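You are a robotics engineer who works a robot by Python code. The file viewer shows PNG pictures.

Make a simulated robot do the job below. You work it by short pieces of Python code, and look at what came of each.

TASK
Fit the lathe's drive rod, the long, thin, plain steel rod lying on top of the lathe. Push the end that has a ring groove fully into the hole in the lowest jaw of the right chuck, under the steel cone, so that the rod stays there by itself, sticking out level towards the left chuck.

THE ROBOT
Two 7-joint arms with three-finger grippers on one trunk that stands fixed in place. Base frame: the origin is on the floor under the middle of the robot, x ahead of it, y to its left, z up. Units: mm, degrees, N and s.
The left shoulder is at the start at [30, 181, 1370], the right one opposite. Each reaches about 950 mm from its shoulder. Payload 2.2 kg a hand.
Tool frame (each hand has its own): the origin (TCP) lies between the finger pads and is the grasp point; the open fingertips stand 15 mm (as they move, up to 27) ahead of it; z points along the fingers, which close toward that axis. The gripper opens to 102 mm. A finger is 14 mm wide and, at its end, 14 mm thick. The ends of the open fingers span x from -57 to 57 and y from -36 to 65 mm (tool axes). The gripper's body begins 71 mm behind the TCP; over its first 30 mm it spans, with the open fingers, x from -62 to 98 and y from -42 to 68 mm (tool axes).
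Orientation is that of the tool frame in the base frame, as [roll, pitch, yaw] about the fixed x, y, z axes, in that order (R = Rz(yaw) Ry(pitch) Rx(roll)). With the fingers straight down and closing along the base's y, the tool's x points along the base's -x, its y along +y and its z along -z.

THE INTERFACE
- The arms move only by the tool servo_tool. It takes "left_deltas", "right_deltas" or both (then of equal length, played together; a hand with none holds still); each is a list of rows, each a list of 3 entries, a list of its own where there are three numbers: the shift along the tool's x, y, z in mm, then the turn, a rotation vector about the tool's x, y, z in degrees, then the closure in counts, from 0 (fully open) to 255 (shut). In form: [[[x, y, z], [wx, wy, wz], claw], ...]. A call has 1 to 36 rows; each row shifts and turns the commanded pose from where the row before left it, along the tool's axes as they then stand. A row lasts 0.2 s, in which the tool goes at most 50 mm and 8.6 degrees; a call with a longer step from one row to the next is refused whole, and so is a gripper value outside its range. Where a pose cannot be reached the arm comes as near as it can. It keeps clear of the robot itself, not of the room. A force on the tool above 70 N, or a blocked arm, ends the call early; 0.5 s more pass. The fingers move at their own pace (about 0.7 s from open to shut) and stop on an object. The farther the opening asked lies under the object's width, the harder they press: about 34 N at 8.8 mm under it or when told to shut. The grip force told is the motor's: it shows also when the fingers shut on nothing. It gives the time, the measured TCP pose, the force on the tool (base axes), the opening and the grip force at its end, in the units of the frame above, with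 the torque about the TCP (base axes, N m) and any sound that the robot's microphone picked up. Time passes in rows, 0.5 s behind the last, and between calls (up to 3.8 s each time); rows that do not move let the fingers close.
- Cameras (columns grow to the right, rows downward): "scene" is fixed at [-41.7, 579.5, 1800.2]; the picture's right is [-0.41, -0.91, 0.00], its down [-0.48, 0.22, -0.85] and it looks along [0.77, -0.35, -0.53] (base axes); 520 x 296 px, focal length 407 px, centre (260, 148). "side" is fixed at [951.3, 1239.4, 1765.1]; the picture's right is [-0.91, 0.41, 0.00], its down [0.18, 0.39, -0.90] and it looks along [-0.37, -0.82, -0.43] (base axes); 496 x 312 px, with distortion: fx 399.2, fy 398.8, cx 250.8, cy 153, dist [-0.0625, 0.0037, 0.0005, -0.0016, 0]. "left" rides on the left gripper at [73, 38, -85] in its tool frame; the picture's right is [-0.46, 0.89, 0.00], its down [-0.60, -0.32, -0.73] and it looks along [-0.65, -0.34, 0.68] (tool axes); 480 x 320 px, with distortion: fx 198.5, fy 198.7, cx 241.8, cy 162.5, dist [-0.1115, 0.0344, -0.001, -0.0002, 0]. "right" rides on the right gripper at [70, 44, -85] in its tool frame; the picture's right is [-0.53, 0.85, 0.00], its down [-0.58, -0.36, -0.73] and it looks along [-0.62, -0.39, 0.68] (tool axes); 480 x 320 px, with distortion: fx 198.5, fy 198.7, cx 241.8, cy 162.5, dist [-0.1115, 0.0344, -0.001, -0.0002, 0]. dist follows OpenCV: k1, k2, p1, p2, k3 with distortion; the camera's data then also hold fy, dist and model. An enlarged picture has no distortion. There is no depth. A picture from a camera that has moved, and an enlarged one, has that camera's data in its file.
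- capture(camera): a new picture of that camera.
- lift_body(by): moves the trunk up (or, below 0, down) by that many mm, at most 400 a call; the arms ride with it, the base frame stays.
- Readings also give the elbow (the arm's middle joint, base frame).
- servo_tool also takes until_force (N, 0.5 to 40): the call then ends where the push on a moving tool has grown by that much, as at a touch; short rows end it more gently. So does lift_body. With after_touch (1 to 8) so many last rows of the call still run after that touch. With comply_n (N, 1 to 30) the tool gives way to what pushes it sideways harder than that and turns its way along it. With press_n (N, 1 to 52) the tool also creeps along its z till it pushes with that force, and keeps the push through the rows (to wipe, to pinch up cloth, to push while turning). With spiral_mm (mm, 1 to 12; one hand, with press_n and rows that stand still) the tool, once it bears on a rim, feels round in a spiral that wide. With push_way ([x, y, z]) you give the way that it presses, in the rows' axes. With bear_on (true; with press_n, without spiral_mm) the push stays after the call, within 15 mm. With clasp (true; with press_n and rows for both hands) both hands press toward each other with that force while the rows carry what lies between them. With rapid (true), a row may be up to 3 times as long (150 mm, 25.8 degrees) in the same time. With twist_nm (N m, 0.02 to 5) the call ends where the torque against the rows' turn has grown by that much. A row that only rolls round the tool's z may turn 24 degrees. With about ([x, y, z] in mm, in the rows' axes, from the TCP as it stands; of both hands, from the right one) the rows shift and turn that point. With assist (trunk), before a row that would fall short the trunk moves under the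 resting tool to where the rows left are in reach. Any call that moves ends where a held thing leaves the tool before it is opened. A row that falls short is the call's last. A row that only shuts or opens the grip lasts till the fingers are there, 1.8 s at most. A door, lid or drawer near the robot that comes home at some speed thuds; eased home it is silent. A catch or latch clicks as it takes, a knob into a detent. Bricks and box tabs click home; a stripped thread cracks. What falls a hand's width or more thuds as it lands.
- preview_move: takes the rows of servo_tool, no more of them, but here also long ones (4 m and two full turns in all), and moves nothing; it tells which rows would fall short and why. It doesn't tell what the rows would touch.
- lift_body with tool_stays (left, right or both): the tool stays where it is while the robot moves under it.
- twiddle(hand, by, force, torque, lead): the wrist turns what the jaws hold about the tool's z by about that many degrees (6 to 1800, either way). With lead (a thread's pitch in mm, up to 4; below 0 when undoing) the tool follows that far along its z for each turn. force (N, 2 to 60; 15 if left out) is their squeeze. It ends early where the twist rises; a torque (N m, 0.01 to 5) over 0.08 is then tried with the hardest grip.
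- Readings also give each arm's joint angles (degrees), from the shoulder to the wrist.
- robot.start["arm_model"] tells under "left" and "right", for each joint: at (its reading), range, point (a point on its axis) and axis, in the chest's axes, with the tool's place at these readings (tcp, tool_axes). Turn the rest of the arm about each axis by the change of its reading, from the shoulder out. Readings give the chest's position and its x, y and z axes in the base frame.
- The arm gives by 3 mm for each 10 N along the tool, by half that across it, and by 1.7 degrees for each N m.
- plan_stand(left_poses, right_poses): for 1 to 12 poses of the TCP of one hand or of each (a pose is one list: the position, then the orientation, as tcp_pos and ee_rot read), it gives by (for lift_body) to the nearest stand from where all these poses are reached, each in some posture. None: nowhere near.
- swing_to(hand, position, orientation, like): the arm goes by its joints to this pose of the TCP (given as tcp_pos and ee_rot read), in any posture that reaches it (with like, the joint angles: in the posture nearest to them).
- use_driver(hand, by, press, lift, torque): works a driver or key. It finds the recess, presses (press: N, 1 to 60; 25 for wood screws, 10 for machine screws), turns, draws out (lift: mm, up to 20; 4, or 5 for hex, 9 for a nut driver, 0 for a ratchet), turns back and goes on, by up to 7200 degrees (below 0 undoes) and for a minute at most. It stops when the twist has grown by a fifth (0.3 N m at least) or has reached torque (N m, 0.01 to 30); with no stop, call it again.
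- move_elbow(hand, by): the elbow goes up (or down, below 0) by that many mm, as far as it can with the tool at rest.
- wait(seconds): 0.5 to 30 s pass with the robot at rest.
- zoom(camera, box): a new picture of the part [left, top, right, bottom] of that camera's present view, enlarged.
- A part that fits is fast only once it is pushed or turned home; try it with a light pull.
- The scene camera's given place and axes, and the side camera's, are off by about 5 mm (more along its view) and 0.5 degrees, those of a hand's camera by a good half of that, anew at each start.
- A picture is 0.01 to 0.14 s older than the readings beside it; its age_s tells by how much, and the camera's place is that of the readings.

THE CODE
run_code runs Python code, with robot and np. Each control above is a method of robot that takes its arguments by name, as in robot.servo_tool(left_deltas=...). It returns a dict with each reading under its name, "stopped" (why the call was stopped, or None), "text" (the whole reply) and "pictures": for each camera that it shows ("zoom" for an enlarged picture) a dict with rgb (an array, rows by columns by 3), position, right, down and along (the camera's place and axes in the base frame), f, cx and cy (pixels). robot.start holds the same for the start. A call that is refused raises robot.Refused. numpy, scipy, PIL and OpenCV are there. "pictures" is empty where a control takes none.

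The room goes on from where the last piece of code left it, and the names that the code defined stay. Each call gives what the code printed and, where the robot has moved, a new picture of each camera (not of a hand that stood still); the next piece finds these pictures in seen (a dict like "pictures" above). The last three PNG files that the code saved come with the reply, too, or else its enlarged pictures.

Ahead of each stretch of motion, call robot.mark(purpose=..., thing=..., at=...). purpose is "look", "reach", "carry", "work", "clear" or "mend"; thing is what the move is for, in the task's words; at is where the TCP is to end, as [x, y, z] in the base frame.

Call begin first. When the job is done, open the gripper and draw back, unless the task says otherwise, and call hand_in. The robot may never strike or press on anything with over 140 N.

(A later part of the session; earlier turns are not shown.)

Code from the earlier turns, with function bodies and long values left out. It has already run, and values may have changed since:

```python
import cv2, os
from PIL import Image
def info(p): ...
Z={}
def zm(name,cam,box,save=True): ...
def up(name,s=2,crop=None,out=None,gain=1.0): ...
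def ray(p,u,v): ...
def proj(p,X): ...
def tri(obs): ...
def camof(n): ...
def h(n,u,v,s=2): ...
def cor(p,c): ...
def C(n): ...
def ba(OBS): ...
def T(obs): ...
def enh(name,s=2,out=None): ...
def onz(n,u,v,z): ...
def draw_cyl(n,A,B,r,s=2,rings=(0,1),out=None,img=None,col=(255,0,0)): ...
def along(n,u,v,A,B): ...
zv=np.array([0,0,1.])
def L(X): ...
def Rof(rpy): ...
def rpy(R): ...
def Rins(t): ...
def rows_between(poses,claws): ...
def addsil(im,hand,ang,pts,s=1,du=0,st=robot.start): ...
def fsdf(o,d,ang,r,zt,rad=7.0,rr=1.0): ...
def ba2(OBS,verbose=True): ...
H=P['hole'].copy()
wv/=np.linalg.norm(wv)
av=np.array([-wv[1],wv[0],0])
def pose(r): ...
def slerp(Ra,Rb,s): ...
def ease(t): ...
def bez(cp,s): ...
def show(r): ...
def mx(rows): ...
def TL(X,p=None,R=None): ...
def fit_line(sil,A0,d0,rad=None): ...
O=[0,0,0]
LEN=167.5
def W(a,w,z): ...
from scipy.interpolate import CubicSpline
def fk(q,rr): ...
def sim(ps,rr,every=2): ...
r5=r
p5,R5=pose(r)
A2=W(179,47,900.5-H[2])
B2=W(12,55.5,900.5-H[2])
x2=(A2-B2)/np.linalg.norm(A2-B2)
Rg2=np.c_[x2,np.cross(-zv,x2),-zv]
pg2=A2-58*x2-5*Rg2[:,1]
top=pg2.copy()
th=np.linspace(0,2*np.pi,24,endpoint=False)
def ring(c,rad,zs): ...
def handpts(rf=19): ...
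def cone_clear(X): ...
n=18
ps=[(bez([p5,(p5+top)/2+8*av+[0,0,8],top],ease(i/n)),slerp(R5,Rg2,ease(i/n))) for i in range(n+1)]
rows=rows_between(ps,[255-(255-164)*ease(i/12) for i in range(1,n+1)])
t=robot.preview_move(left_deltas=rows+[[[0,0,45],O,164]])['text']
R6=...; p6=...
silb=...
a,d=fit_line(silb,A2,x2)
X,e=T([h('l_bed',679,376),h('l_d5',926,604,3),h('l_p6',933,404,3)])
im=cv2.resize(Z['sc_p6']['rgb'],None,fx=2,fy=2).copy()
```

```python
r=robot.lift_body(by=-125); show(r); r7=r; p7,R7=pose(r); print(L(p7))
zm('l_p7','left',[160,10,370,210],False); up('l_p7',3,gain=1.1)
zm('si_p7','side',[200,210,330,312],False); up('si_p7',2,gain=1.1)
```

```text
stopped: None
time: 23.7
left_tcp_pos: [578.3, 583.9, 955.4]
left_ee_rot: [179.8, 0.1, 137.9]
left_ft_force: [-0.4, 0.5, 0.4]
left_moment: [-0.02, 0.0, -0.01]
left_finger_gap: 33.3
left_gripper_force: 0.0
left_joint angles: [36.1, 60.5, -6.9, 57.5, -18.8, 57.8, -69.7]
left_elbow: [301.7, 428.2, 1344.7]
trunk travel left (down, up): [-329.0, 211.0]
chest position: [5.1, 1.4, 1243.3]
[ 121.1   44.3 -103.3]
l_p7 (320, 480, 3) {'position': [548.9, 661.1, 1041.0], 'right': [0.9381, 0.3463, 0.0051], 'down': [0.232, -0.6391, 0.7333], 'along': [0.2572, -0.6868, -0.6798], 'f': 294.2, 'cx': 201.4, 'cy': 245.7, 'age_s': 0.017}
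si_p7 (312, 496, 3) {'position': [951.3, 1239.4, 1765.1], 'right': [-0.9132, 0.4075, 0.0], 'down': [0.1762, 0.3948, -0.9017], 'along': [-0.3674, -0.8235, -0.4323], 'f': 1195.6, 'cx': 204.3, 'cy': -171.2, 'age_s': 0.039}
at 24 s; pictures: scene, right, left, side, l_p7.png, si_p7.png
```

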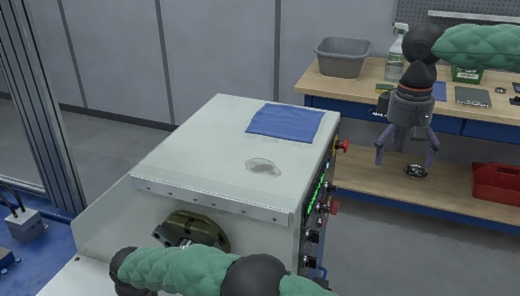

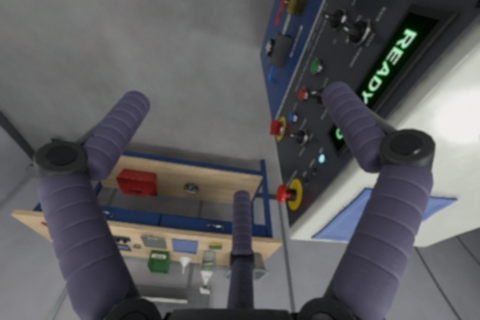

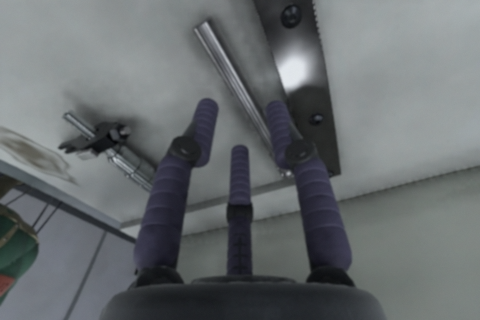

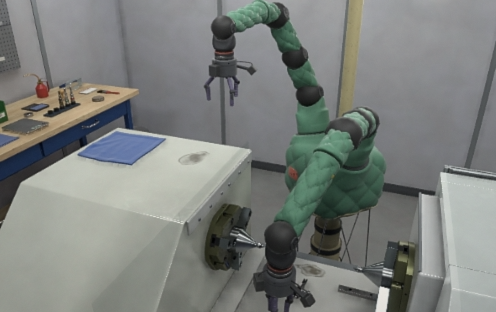

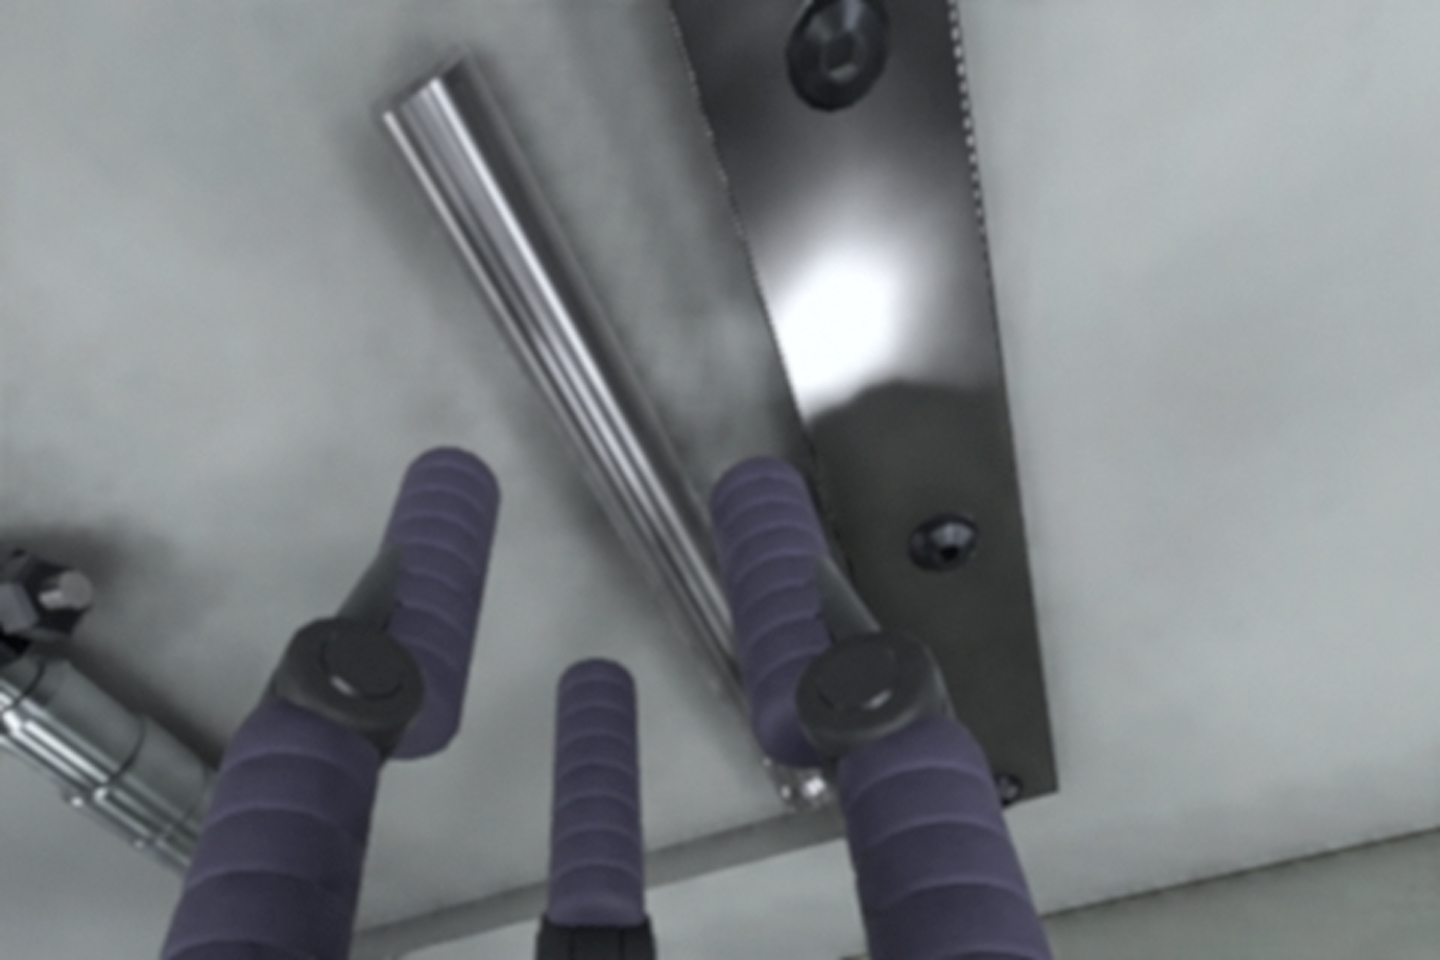

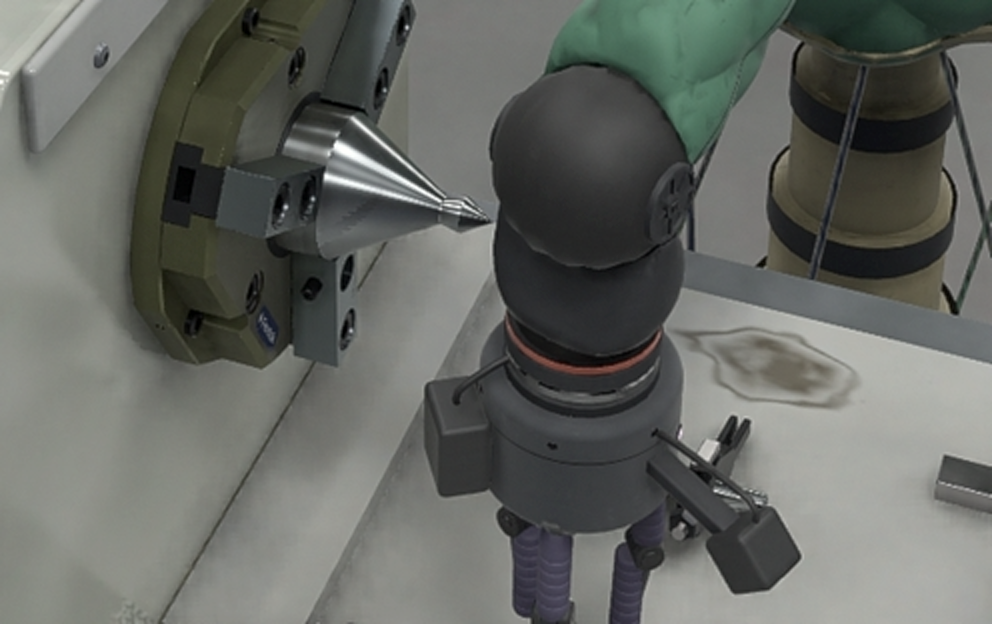

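```python
s7=[h('l_p7',385,130,3),h('l_p7',530,385,3),h('l_p7',700,672,3),h('l_p7',485,60,3),h('l_p7',600,285,3),h('l_p7',700,480,3)]
a,d=fit_line(silb[:6]+s7,A2,x2); print(L(a),d,TL(a,p7,R7),R7.T@d)
for z in(900,902):
    print(z,[TL(onz('l_p7',u/3,v/3,z),p7,R7) for u,v in[(424,77),(565,335),(668,520)]])
X,e=T([h('l_d5',926,604,3),h('l_p6',933,404,3),h('l_p7',943,542,3)]); print(X,L(X),e)
X3,e=T([h('l_d5',747,343,3),h('l_p7',838,50,3)]); print(X3,L(X3),e)
for u,v in[(672,10),(735,210),(800,415)]: Y=onz('l_p7',u/3,v/3,X[2]-1.5); print(L(Y),TL(Y,p7,R7))
print(robot.preview_move(left_deltas=[[[0,0,40],O,164]])['text'])
```

```text
rad 8.14 res [-0.4  -0.3   0.36 -0.47 -0.25  0.42 -0.3   0.34  0.26 -0.46  0.06  0.74]
[ 179.    47.8 -160.6] [-0.7369353   0.67590219 -0.00908875] [57.8  6.2 57.3] [0.99994534 0.00741637 0.00736946]
900 [array([57.3,  6.5, 55.3]), array([20.9,  6.4, 55.4]), array([-16.6,   6.5,  55.5])]
902 [array([57.4,  6.9, 53.3]), array([21.5,  6.8, 53.4]), array([-15.4,   7. ,  53.5])]
[638.4 595.5 910.5] [  86.8   95.1 -148.2] [0.8, 0.4, 0.4]
[585.2 648.7 910.9] [ 162.1   95.  -147.8] [0.3, 0.3]
[ 172.8   79.  -149.7] [49.9 37.1 46.4]
[ 150.4   79.  -149.7] [27.6 35.9 46.5]
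[ 119.3   79.  -149.7] [-3.5 34.3 46.5]
every row is in reach
at 24 s; pictures: scene, side
```

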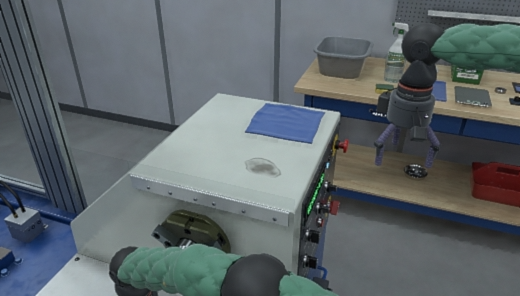

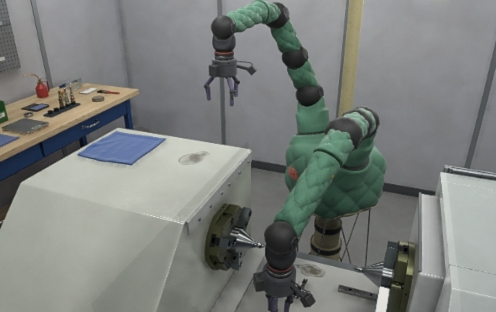

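```python
rows=[[[-1,0,5],O,164]]*3+[[[0,0,5],O,164]]*3+[[[0,0,2.5],O,164]]+[[[0,0,0.8],O,164]]*12
r=robot.servo_tool(left_deltas=rows,until_force=3); show(r); r8=r; p8,R8=pose(r); print(L(p8),TL(p8,p7,R7))
zm('l_p8','left',[170,30,330,220],False); up('l_p8',3,gain=1.1)
```

```text
stopped: stopped in row 15 (left hand): the force on the tool changed by as much as was asked; the commanded pose now lies on the row's line, as far along as the tool got
time: 27.1
left_tcp_pos: [581.4, 582.7, 918.5]
left_ee_rot: [180.0, 0.1, 138.0]
left_ft_force: [-0.7, -0.8, 1.3]
left_moment: [-0.02, 0.01, 0.04]
left_finger_gap: 33.9
left_gripper_force: 0.3
left_joint angles: [36.7, 64.4, -6.2, 54.3, -19.1, 56.4, -69.7]
left_elbow: [306.4, 426.2, 1312.4]
left joints allow a turn about the tool's z of: [100.0, -240.0]
trunk travel left (down, up): [-330.0, 210.0]
chest position: [5.2, 1.2, 1243.2]
stopped in row 15 (left hand): the force on the tool changed by as much as was asked; the commanded pose now lies on the row's line, as far along as the tool got
[ 118.1   45.7 -140.2] [-3.   1.1 36.9]
l_p8 (320, 480, 3) {'position': [552.2, 659.3, 1004.5], 'right': [0.9382, 0.3461, 0.0009], 'down': [0.2347, -0.6381, 0.7333], 'along': [0.2544, -0.6877, -0.6799], 'f': 317.1, 'cx': 225.6, 'cy': 225.1, 'age_s': 0.013}
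at 27 s; pictures: scene, left, side, l_p8.png
```

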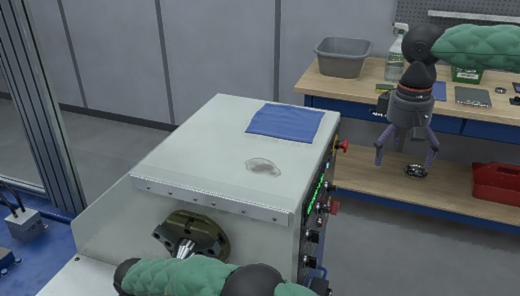

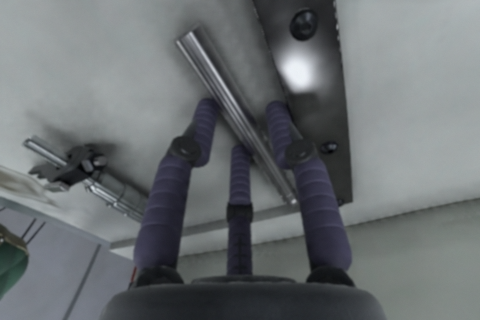

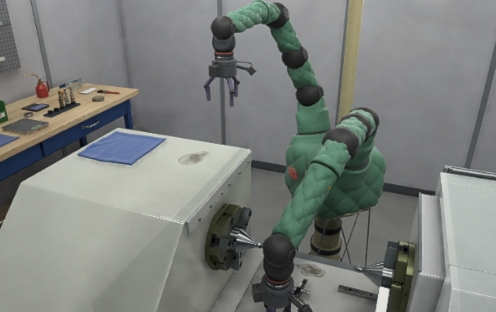

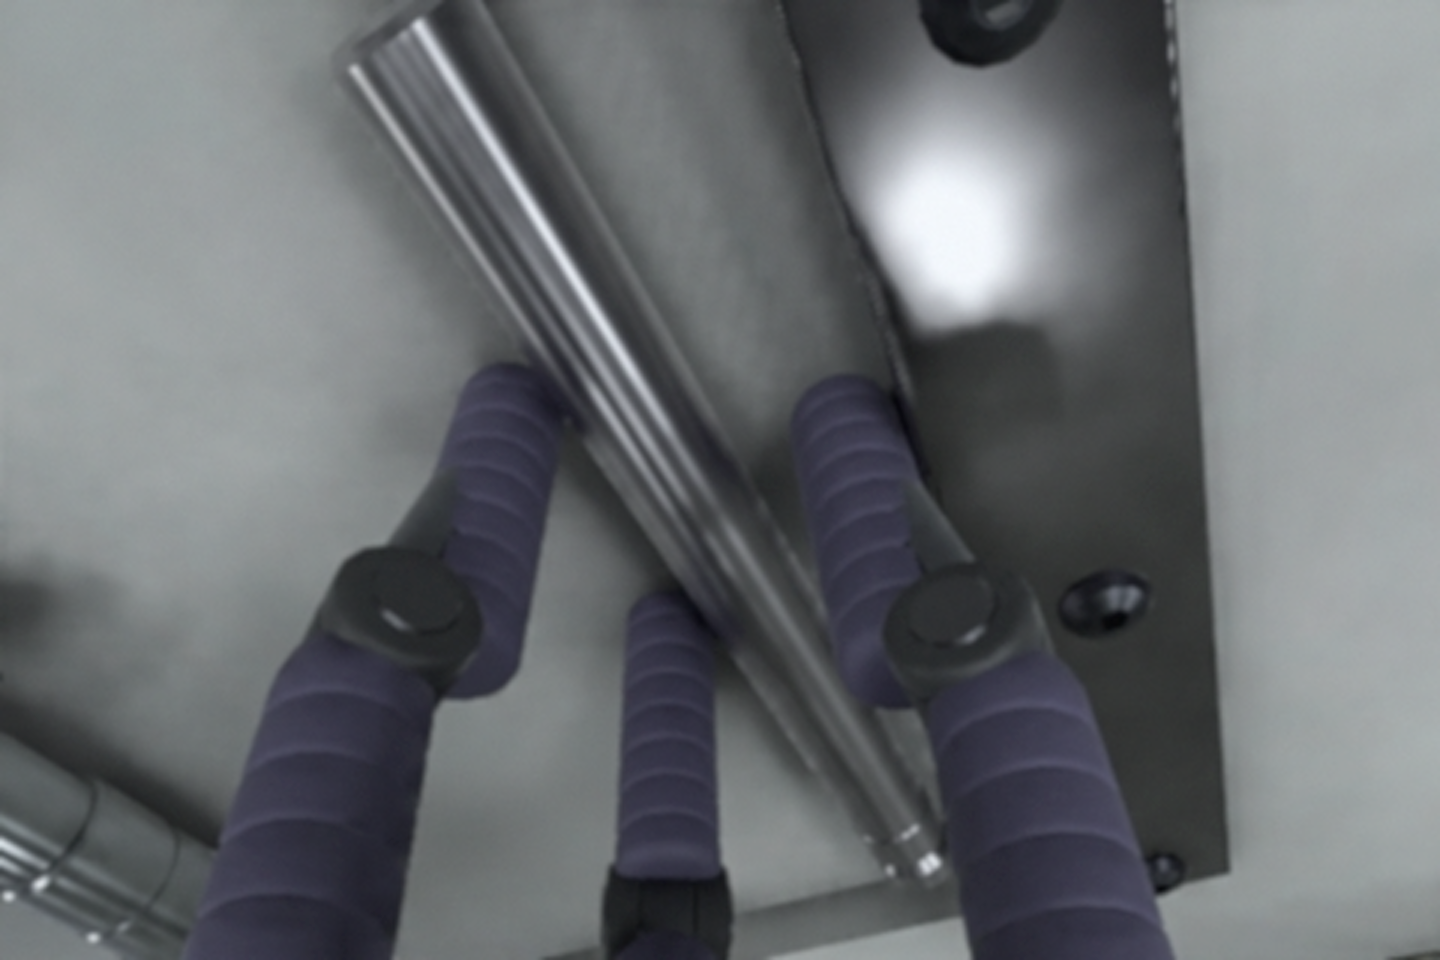

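```python
r=robot.servo_tool(left_deltas=[[[0,0,0.6],O,180],[[0,0,0.7],O,192],[O,O,255],[O,O,255]]); show(r); r9=r; p9,R9=pose(r); print(L(p9))
zm('l_p9','left',[165,15,330,215],False); up('l_p9',3,gain=1.1)
zm('l_e9','left',[165,18,225,68],False); up('l_e9',2,gain=1.1)
```

```text
stopped: None
time: 29.1
left_tcp_pos: [581.7, 582.9, 918.4]
left_ee_rot: [180.0, 0.0, 138.0]
left_ft_force: [1.1, -0.1, 3.3]
left_mean force: [0.74, 0.26, 2.69]
left_moment: [0.02, 0.01, -0.02]
left_finger_gap: 22.0
left_gripper_force: 30.8
left_joint angles: [36.6, 64.6, -6.2, 54.0, -19.2, 56.6, -69.6]
left_elbow: [309.3, 428.3, 1312.2]
left joints allow a turn about the tool's z of: [100.0, -240.0]
trunk travel left (down, up): [-330.0, 210.0]
chest position: [5.1, 1.1, 1243.2]
[ 118.    46.  -140.3]
l_p9 (320, 480, 3) {'position': [552.2, 659.3, 1004.7], 'right': [0.9385, 0.3453, -0.0003], 'down': [0.2355, -0.6397, 0.7317], 'along': [0.2524, -0.6867, -0.6817], 'f': 299.4, 'cx': 230.3, 'cy': 238.4, 'age_s': 0.04}
l_e9 (320, 480, 3) {'position': [552.2, 659.3, 1004.7], 'right': [0.9385, 0.3453, -0.0003], 'down': [0.2355, -0.6397, 0.7317], 'along': [0.2524, -0.6867, -0.6817], 'f': 1106.8, 'cx': 516.8, 'cy': 859.2, 'age_s': 0.04}
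at 29 s; pictures: scene, left, side, l_p9.png, l_e9.png
```

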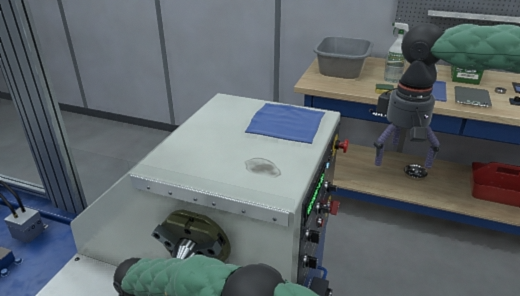

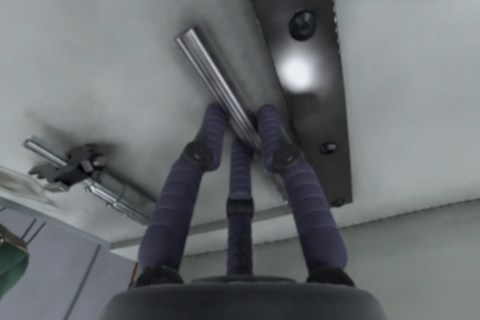

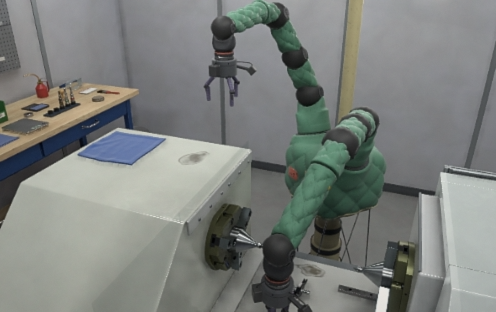

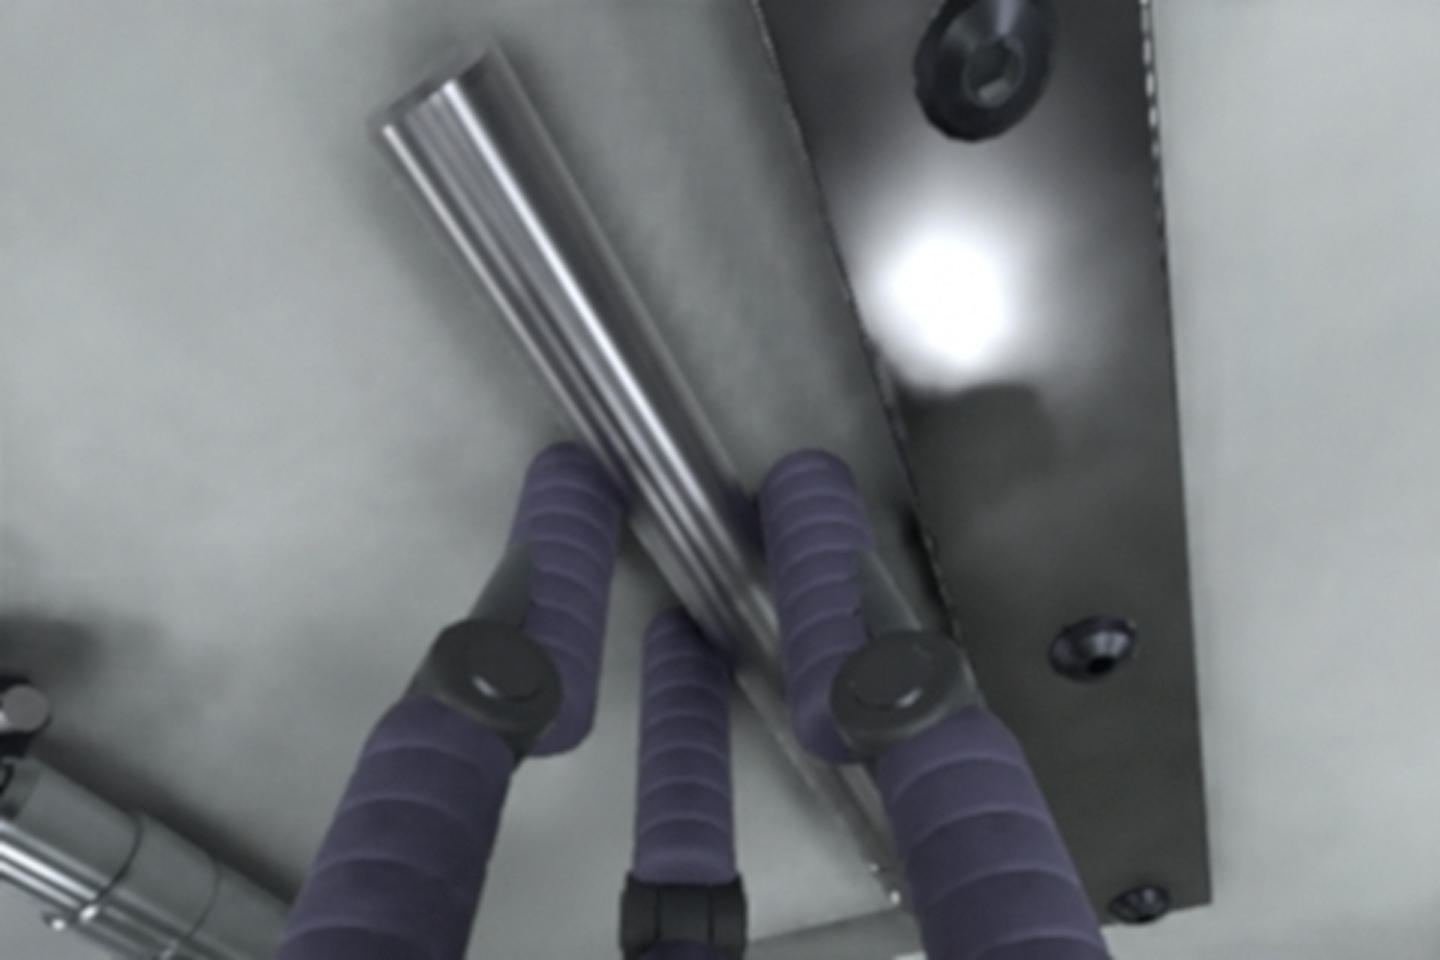

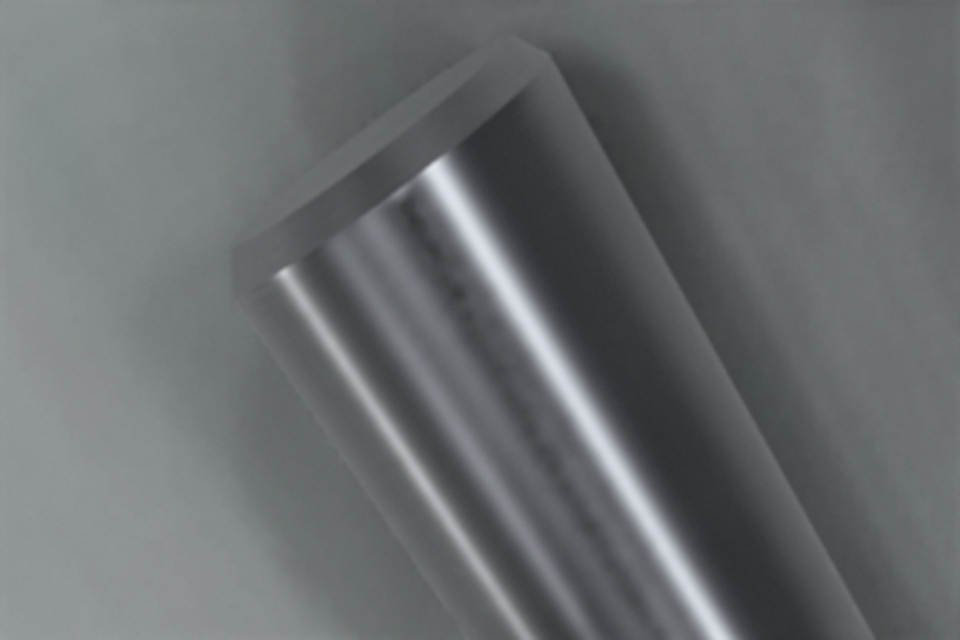

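```python
robot.mark(purpose='carry',thing='drive rod',at=W(122,-7,19).round(1).tolist())
r=robot.servo_tool(left_deltas=[[[0.3,0,-z],O,255] for z in(3,5,5)]); show(r)
def eend(nm): 
    Z[nm]=robot.zoom(camera='left',box=[165,18,225,68])['pictures']['zoom']; return Z[nm]['rgb']
ims=[Z['l_e9']['rgb'],eend('l_e10')]
for k in(11,12):
    r=robot.wait(seconds=4); print(r['time'],r['left_finger_gap'],r['left_gripper_force'],r['left_ft_force'],r['stopped']); ims.append(eend('l_e%d'%k))
r10=r
def grid(a):
    a=a.copy()
    for x,y in[(117,128),(274,26),(260,319),(436,319)]: cv2.drawMarker(a,(x,y),(255,0,0),cv2.MARKER_CROSS,9,1)
    return a
ims=[grid(i) for i in ims]
Image.fromarray(cv2.resize(np.vstack([np.hstack(ims[:2]),np.hstack(ims[2:])]),None,fx=1.6,fy=1.6)).save('creep.png')
```

```text
stopped: None
time: 30.5
left_tcp_pos: [580.8, 583.1, 930.1]
left_ee_rot: [-179.9, 0.0, 138.0]
left_ft_force: [0.8, 0.8, -3.3]
left_moment: [0.02, 0.06, 0.03]
left_finger_gap: 22.0
left_gripper_force: 29.9
left_joint angles: [36.4, 63.2, -6.2, 54.9, -19.1, 57.2, -69.6]
left_elbow: [306.1, 429.8, 1319.7]
left joints allow a turn about the tool's z of: [100.0, -240.0]
trunk travel left (down, up): [-330.0, 210.0]
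chest position: [5.4, 1.6, 1243.2]
34.5 22.0 30.7 [0.5, 0.7, -1.7] None
38.5 22.0 31.0 [0.1, 0.1, -1.9] None
at 39 s; pictures: scene, left, side, creep.png
```

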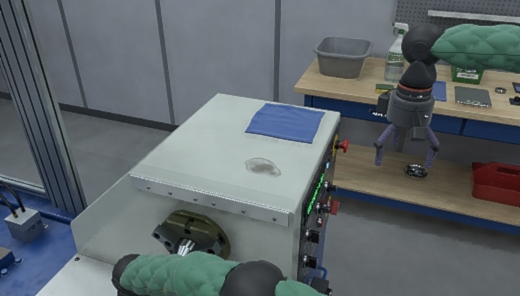

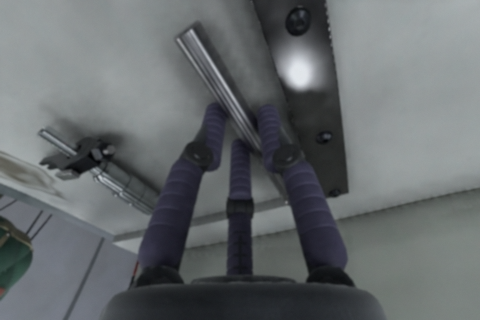

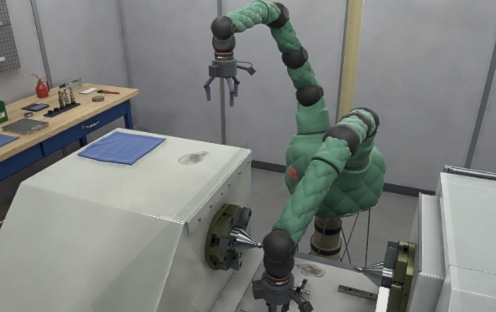

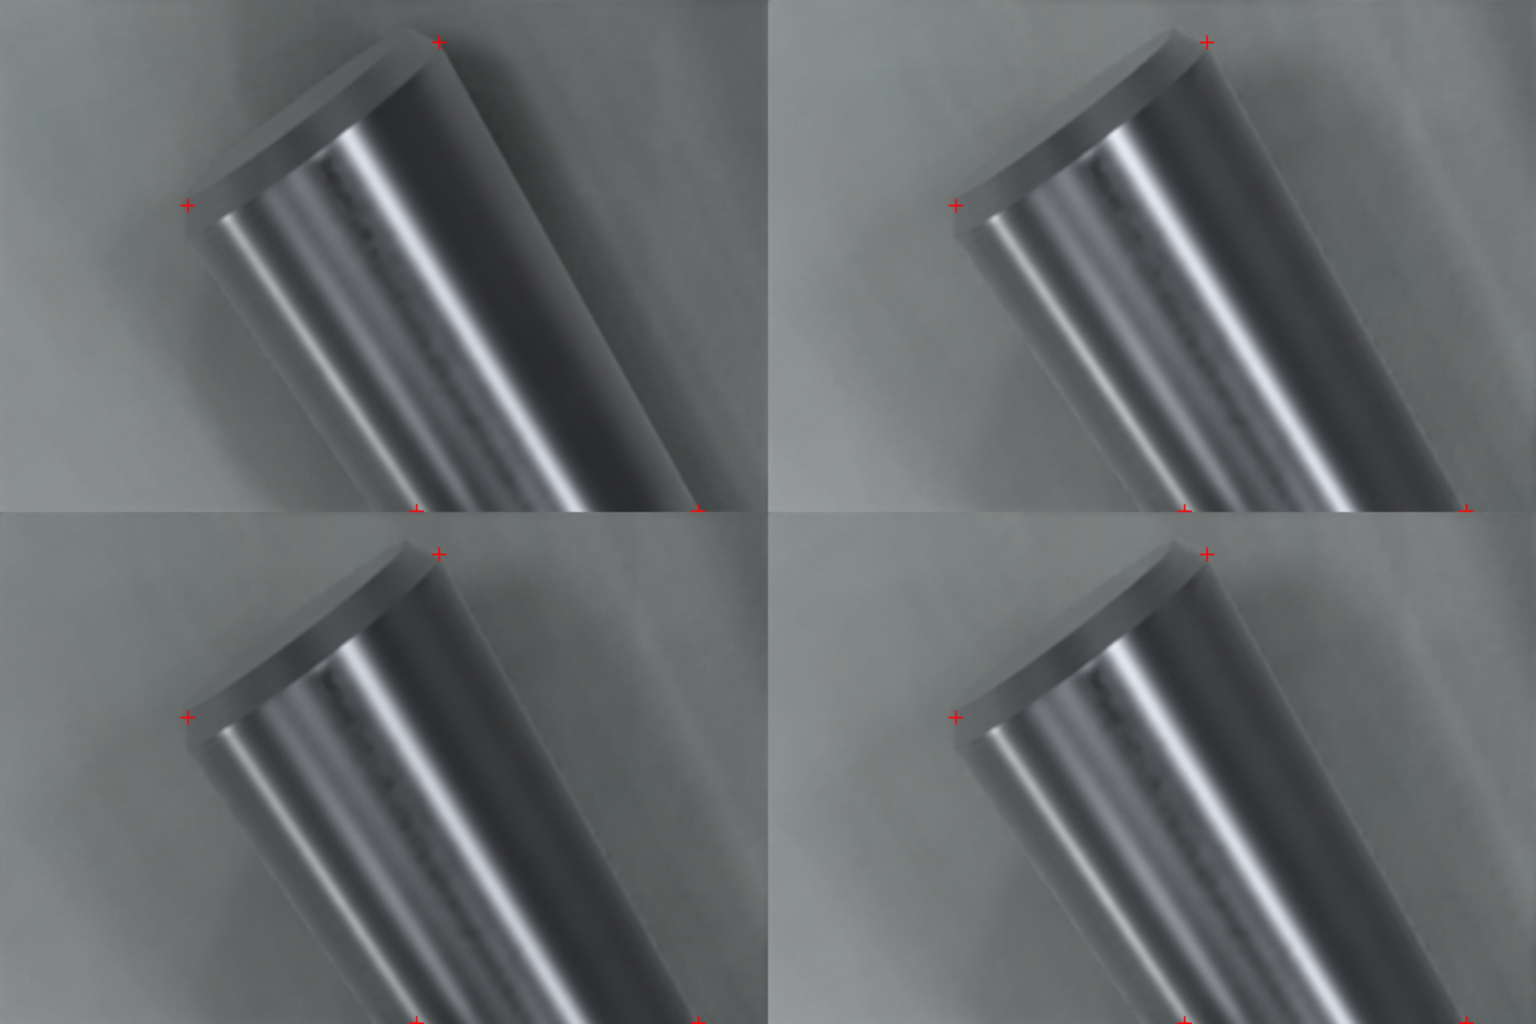

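```python
p10,R10=pose(r10); g=np.array([0,4.8,19.]); E_t=np.array([60.7,4.8,19]); d_t=np.array([1.,0,0])
rodpts=np.vstack([np.c_[np.full(24,x),4.8+7.5*np.cos(th),19+7.5*np.sin(th)] for x in np.linspace(-107,60,40)])
for t in(0,8,12,16,20):
    R=Rins(t); print(t,[cone_clear(W(a_,0,0)-R@g+handpts(rf)@R.T)[0] for a_,rf in[(117,19),(84,19),(78,19),(84,26)]])
TILT=12
kp=np.array([L(p10+R10@g),[124,51,-90],[128,46,-35],[126,24,-4],[117,0,0]])
u=np.r_[0,np.cumsum(np.linalg.norm(np.diff(kp,axis=0),axis=1))];u/=u[-1]; cs=CubicSpline(u,kp,bc_type='natural')
n=18; ps=[]
for i in range(n+1):
    s=ease(i/n); R=slerp(R10,Rins(TILT),ease((s-0.55)/0.45)); ps.append((W(*cs(s))-R@g,R))
ps[0]=(p10,R10); rows=rows_between(ps,[255]*n); print(mx(rows))
for p,R in ps: print(L(p),np.array(cone_clear(p+handpts()@R.T)),np.array(cone_clear(p+rodpts@R.T)))
sim(ps,r10,6)
print(robot.preview_move(left_deltas=rows+[[[-36,0,0],O,255]])['text'])
```

```text
0 [np.float64(22.0), np.float64(2.0), np.float64(0.0), np.float64(4.0)]
8 [np.float64(26.0), np.float64(8.0), np.float64(7.0), np.float64(10.0)]
12 [np.float64(28.0), np.float64(10.0), np.float64(5.0), np.float64(13.0)]
16 [np.float64(31.0), np.float64(8.0), np.float64(4.0), np.float64(12.0)]
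20 [np.float64(33.0), np.float64(7.0), np.float64(3.0), np.float64(11.0)]
(np.float64(15.020815235060383), np.float64(2.9122479786046385))
[ 118.8   45.6 -128.6] [ 21. 127.  56.] [166. 225.  12.]
[ 119.    45.6 -127. ] [ 21. 126.  56.] [165. 224.  12.]
[ 119.4   45.7 -122.5] [ 21. 124.  57.] [160. 220.  12.]
[ 120.    45.7 -115.5] [ 22. 120.  57.] [154. 214.  13.]
[ 120.7   45.8 -106.3] [ 22. 115.  58.] [145. 206.  14.]
[121.7  45.9 -95.2] [ 23. 110.  59.] [135. 197.  15.]
[122.7  46.  -82.8] [ 26. 106.  60.] [123. 186.  16.]
[123.9  46.3 -69.3] [ 29. 103.  61.] [111. 176.  17.]
[125.1  46.5 -55.1] [ 30. 102.  63.] [ 98. 165.  18.]
[126.2  46.  -40.5] [ 31. 101.  64.] [ 85. 154.  19.]
[127.2  43.8 -25.9] [30. 98. 65.] [ 72. 144.  20.]
[128.   39.  -11.7] [30. 95. 65.] [ 58. 134.  21.]
[128.2  31.6   1. ] [30. 92. 65.] [ 44. 126.  21.]
[127.3  22.6  10.2] [27. 91. 64.] [ 32. 121.  20.]
[125.   13.1  15.2] [25. 91. 61.] [ 22. 119.  18.]
[122.1   4.3  17. ] [25. 91. 58.] [ 17. 120.  15.]
[119.4  -2.7  17.5] [26. 92. 55.] [ 14. 122.  12.]
[117.6  -7.1  17.6] [28. 93. 54.] [ 12. 124.  11.]
[117.   -8.6  17.6] [28. 93. 53.] [ 12. 124.  10.]
0 [ 37.  65.  -7.  53. -19.  58. -70.] elbow [ 198.3 -256.   252.8] 0.24
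6 [ 36.  60.  -7.  56. -19.  61. -70.] elbow [ 203.3 -262.5  283.6] 0.25
12 [ 34.  47.  -7.  69. -21.  57. -68.] elbow [ 220.  -293.7  363.6] 0.31
18 [ 31.  34.  -3.  86. -29.  43. -60.] elbow [ 232.1 -331.5  419.6] 0.33
every row is in reach
at 39 s; pictures: scene, side
```

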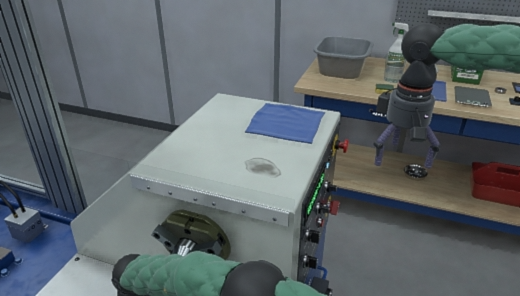

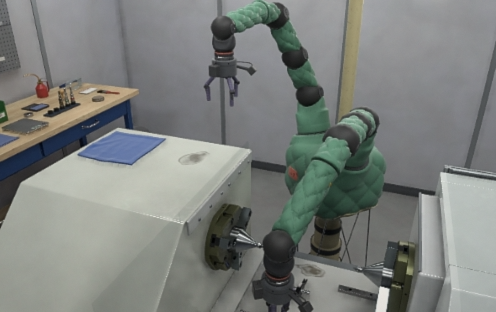

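```python
robot.mark(purpose='carry',thing='drive rod',at=ps[-1][0].round(1).tolist())
r=robot.servo_tool(left_deltas=rows); show(r); r11=r; p11,R11=pose(r); print(ps[-1][0],rpy(ps[-1][1]))
print('tip',L(p11+R11@(E_t-LEN*d_t)),'end',L(p11+R11@E_t))
zm('si_p11','side',[222,228,312,288],False); up('si_p11',3,gain=1.3)
zm('sc_p11','scene',[140,250,215,296],False); up('sc_p11',3,gain=1.4)
Image.fromarray(grid(eend('l_e13'))).save('creep.png')
```

```text
stopped: None
time: 43.2
left_tcp_pos: [543.8, 543.4, 1078.2]
left_ee_rot: [168.0, 0.2, 135.1]
left_ft_force: [-0.5, 0.5, -2.1]
left_moment: [0.02, 0.06, -0.01]
left_finger_gap: 22.0
left_gripper_force: 30.0
left_joint angles: [31.1, 32.6, -0.8, 86.3, -29.1, 42.4, -59.3]
left_elbow: [228.2, 396.7, 1482.8]
left joints allow a turn about the tool's z of: [110.0, -230.0]
trunk travel left (down, up): [-330.0, 210.0]
chest position: [5.1, 1.3, 1243.2]
[ 543.71932174  543.53358424 1076.29454855] [168.0, 0.0, 134.98]
tip [10.   0.2  2.3] end [177.5  -0.2   1.7]
si_p11 (312, 496, 3) {'position': [951.3, 1239.4, 1765.1], 'right': [-0.9132, 0.4075, 0.0], 'down': [0.1762, 0.3948, -0.9017], 'along': [-0.3674, -0.8235, -0.4323], 'f': 2035.7, 'cx': 163.9, 'cy': -383.6, 'age_s': 0.035}
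sc_p11 (296, 520, 3) {'position': [-41.7, 579.5, 1800.2], 'right': [-0.4143, -0.9102, 0.0], 'down': [-0.4838, 0.2202, -0.847], 'along': [0.7709, -0.3509, -0.5316], 'f': 2616.6, 'cx': 790.9, 'cy': -656.3, 'age_s': 0.025}
at 43 s; pictures: scene, left, side, si_p11.png, sc_p11.png, creep.png
```

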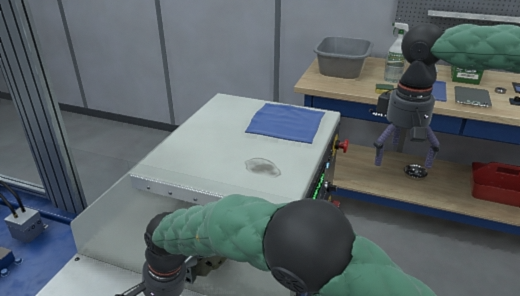

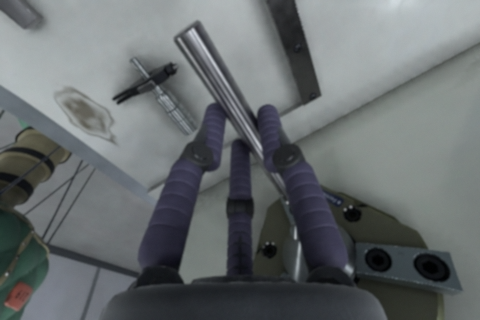

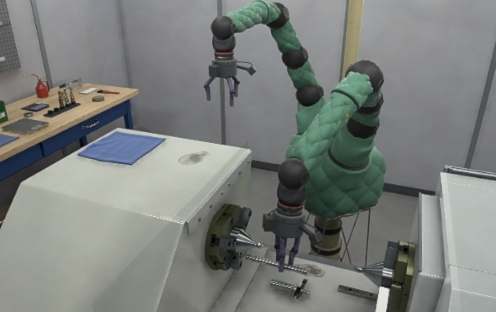

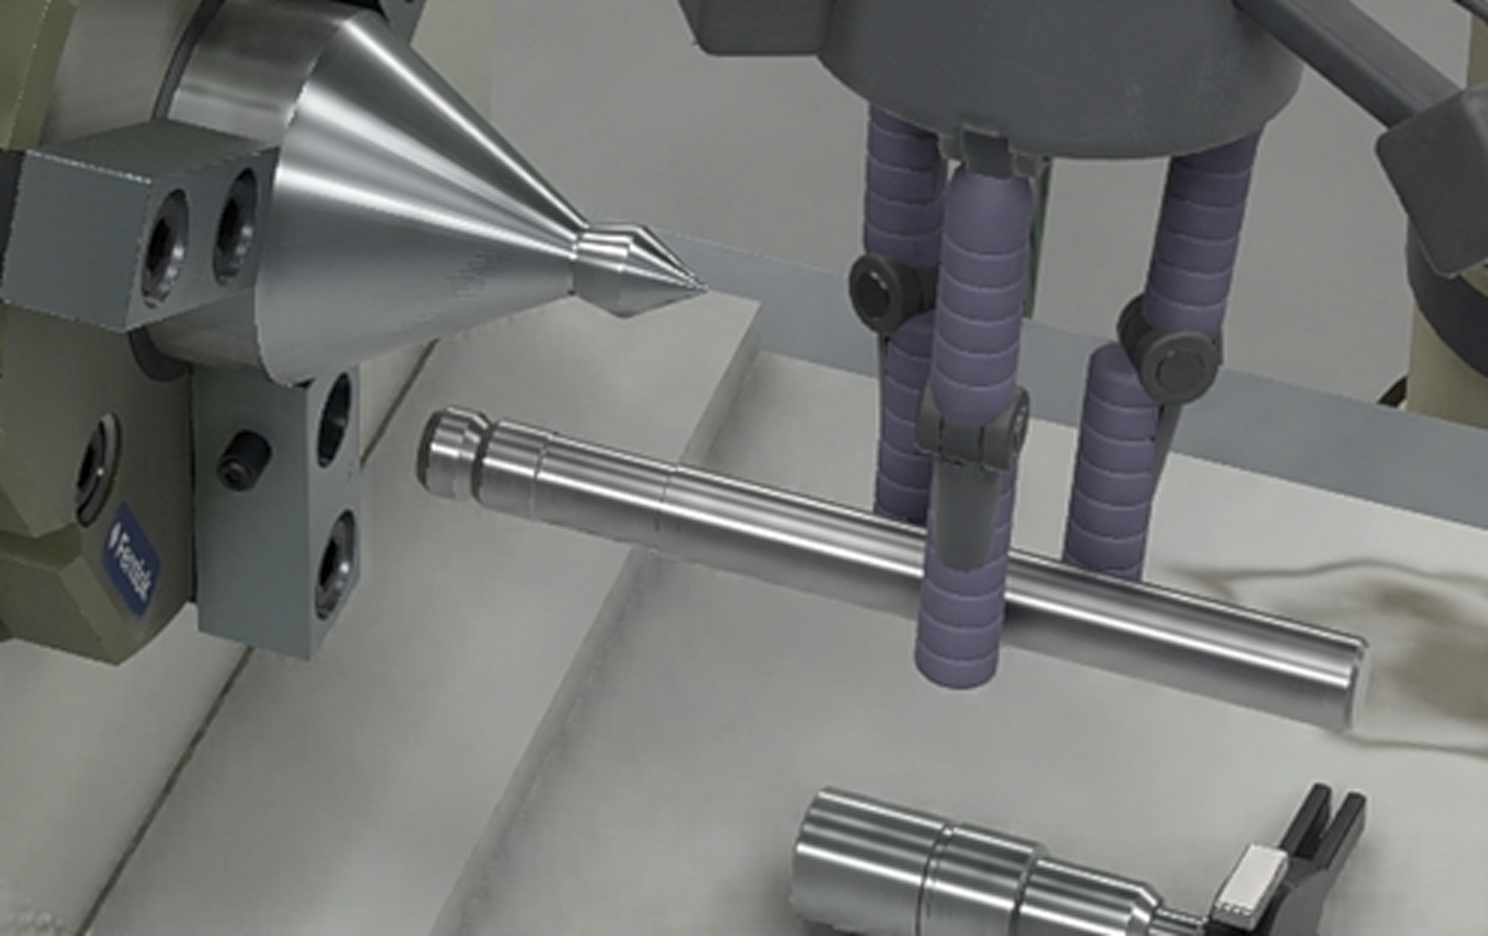

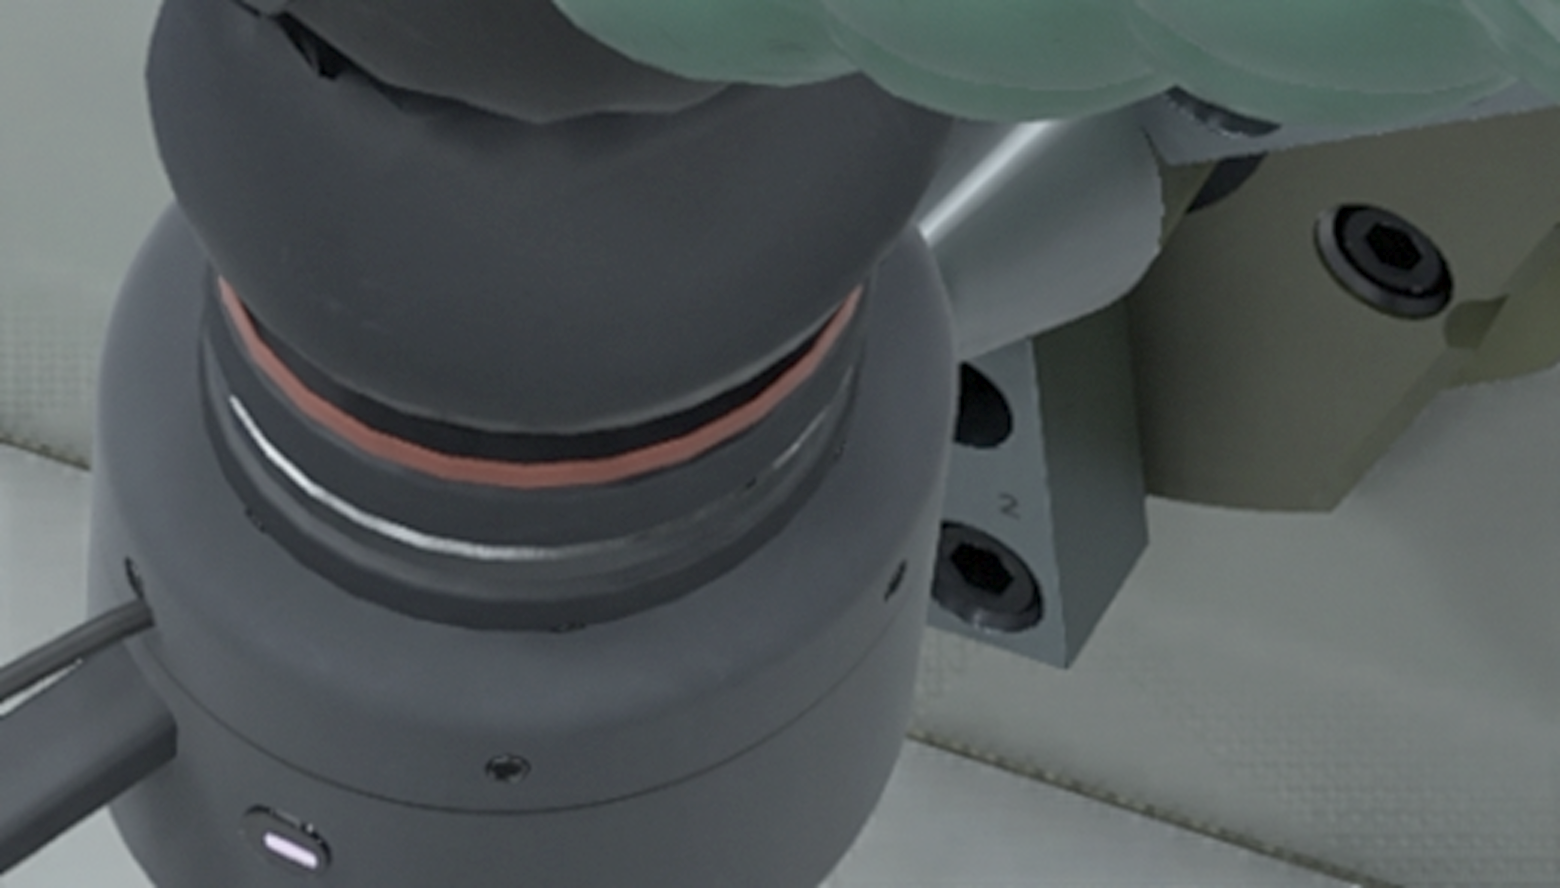

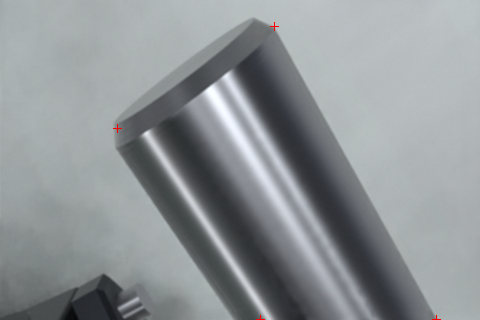

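```python
zm('l_t11','left',[250,165,320,275],False); up('l_t11',3,gain=1.6)
zm('l_c11','left',[250,170,470,300],False); up('l_c11',3,gain=1.5)
zm('si_t11','side',[230,246,266,270],False); up('si_t11',3,gain=1.3)
```

```text
l_t11 (320, 480, 3) {'position': [505.4, 608.7, 1167.8], 'right': [0.9399, 0.2866, 0.1856], 'down': [0.101, -0.7525, 0.6508], 'along': [0.3263, -0.5929, -0.7362], 'f': 547.4, 'cx': 114.9, 'cy': -7.0, 'age_s': 0.013}
l_c11 (320, 480, 3) {'position': [505.4, 608.7, 1167.8], 'right': [0.9399, 0.2866, 0.1856], 'down': [0.101, -0.7525, 0.6508], 'along': [0.3263, -0.5929, -0.7362], 'f': 392.2, 'cx': -16.3, 'cy': 4.1, 'age_s': 0.013}
si_t11 (312, 496, 3) {'position': [951.3, 1239.4, 1765.1], 'right': [-0.9132, 0.4075, 0.0], 'down': [0.1762, 0.3948, -0.9017], 'along': [-0.3674, -0.8235, -0.4323], 'f': 5110.6, 'cx': 283.0, 'cy': -1195.6, 'age_s': 0.035}
at 43 s; pictures: l_t11.png, l_c11.png, si_t11.png
```

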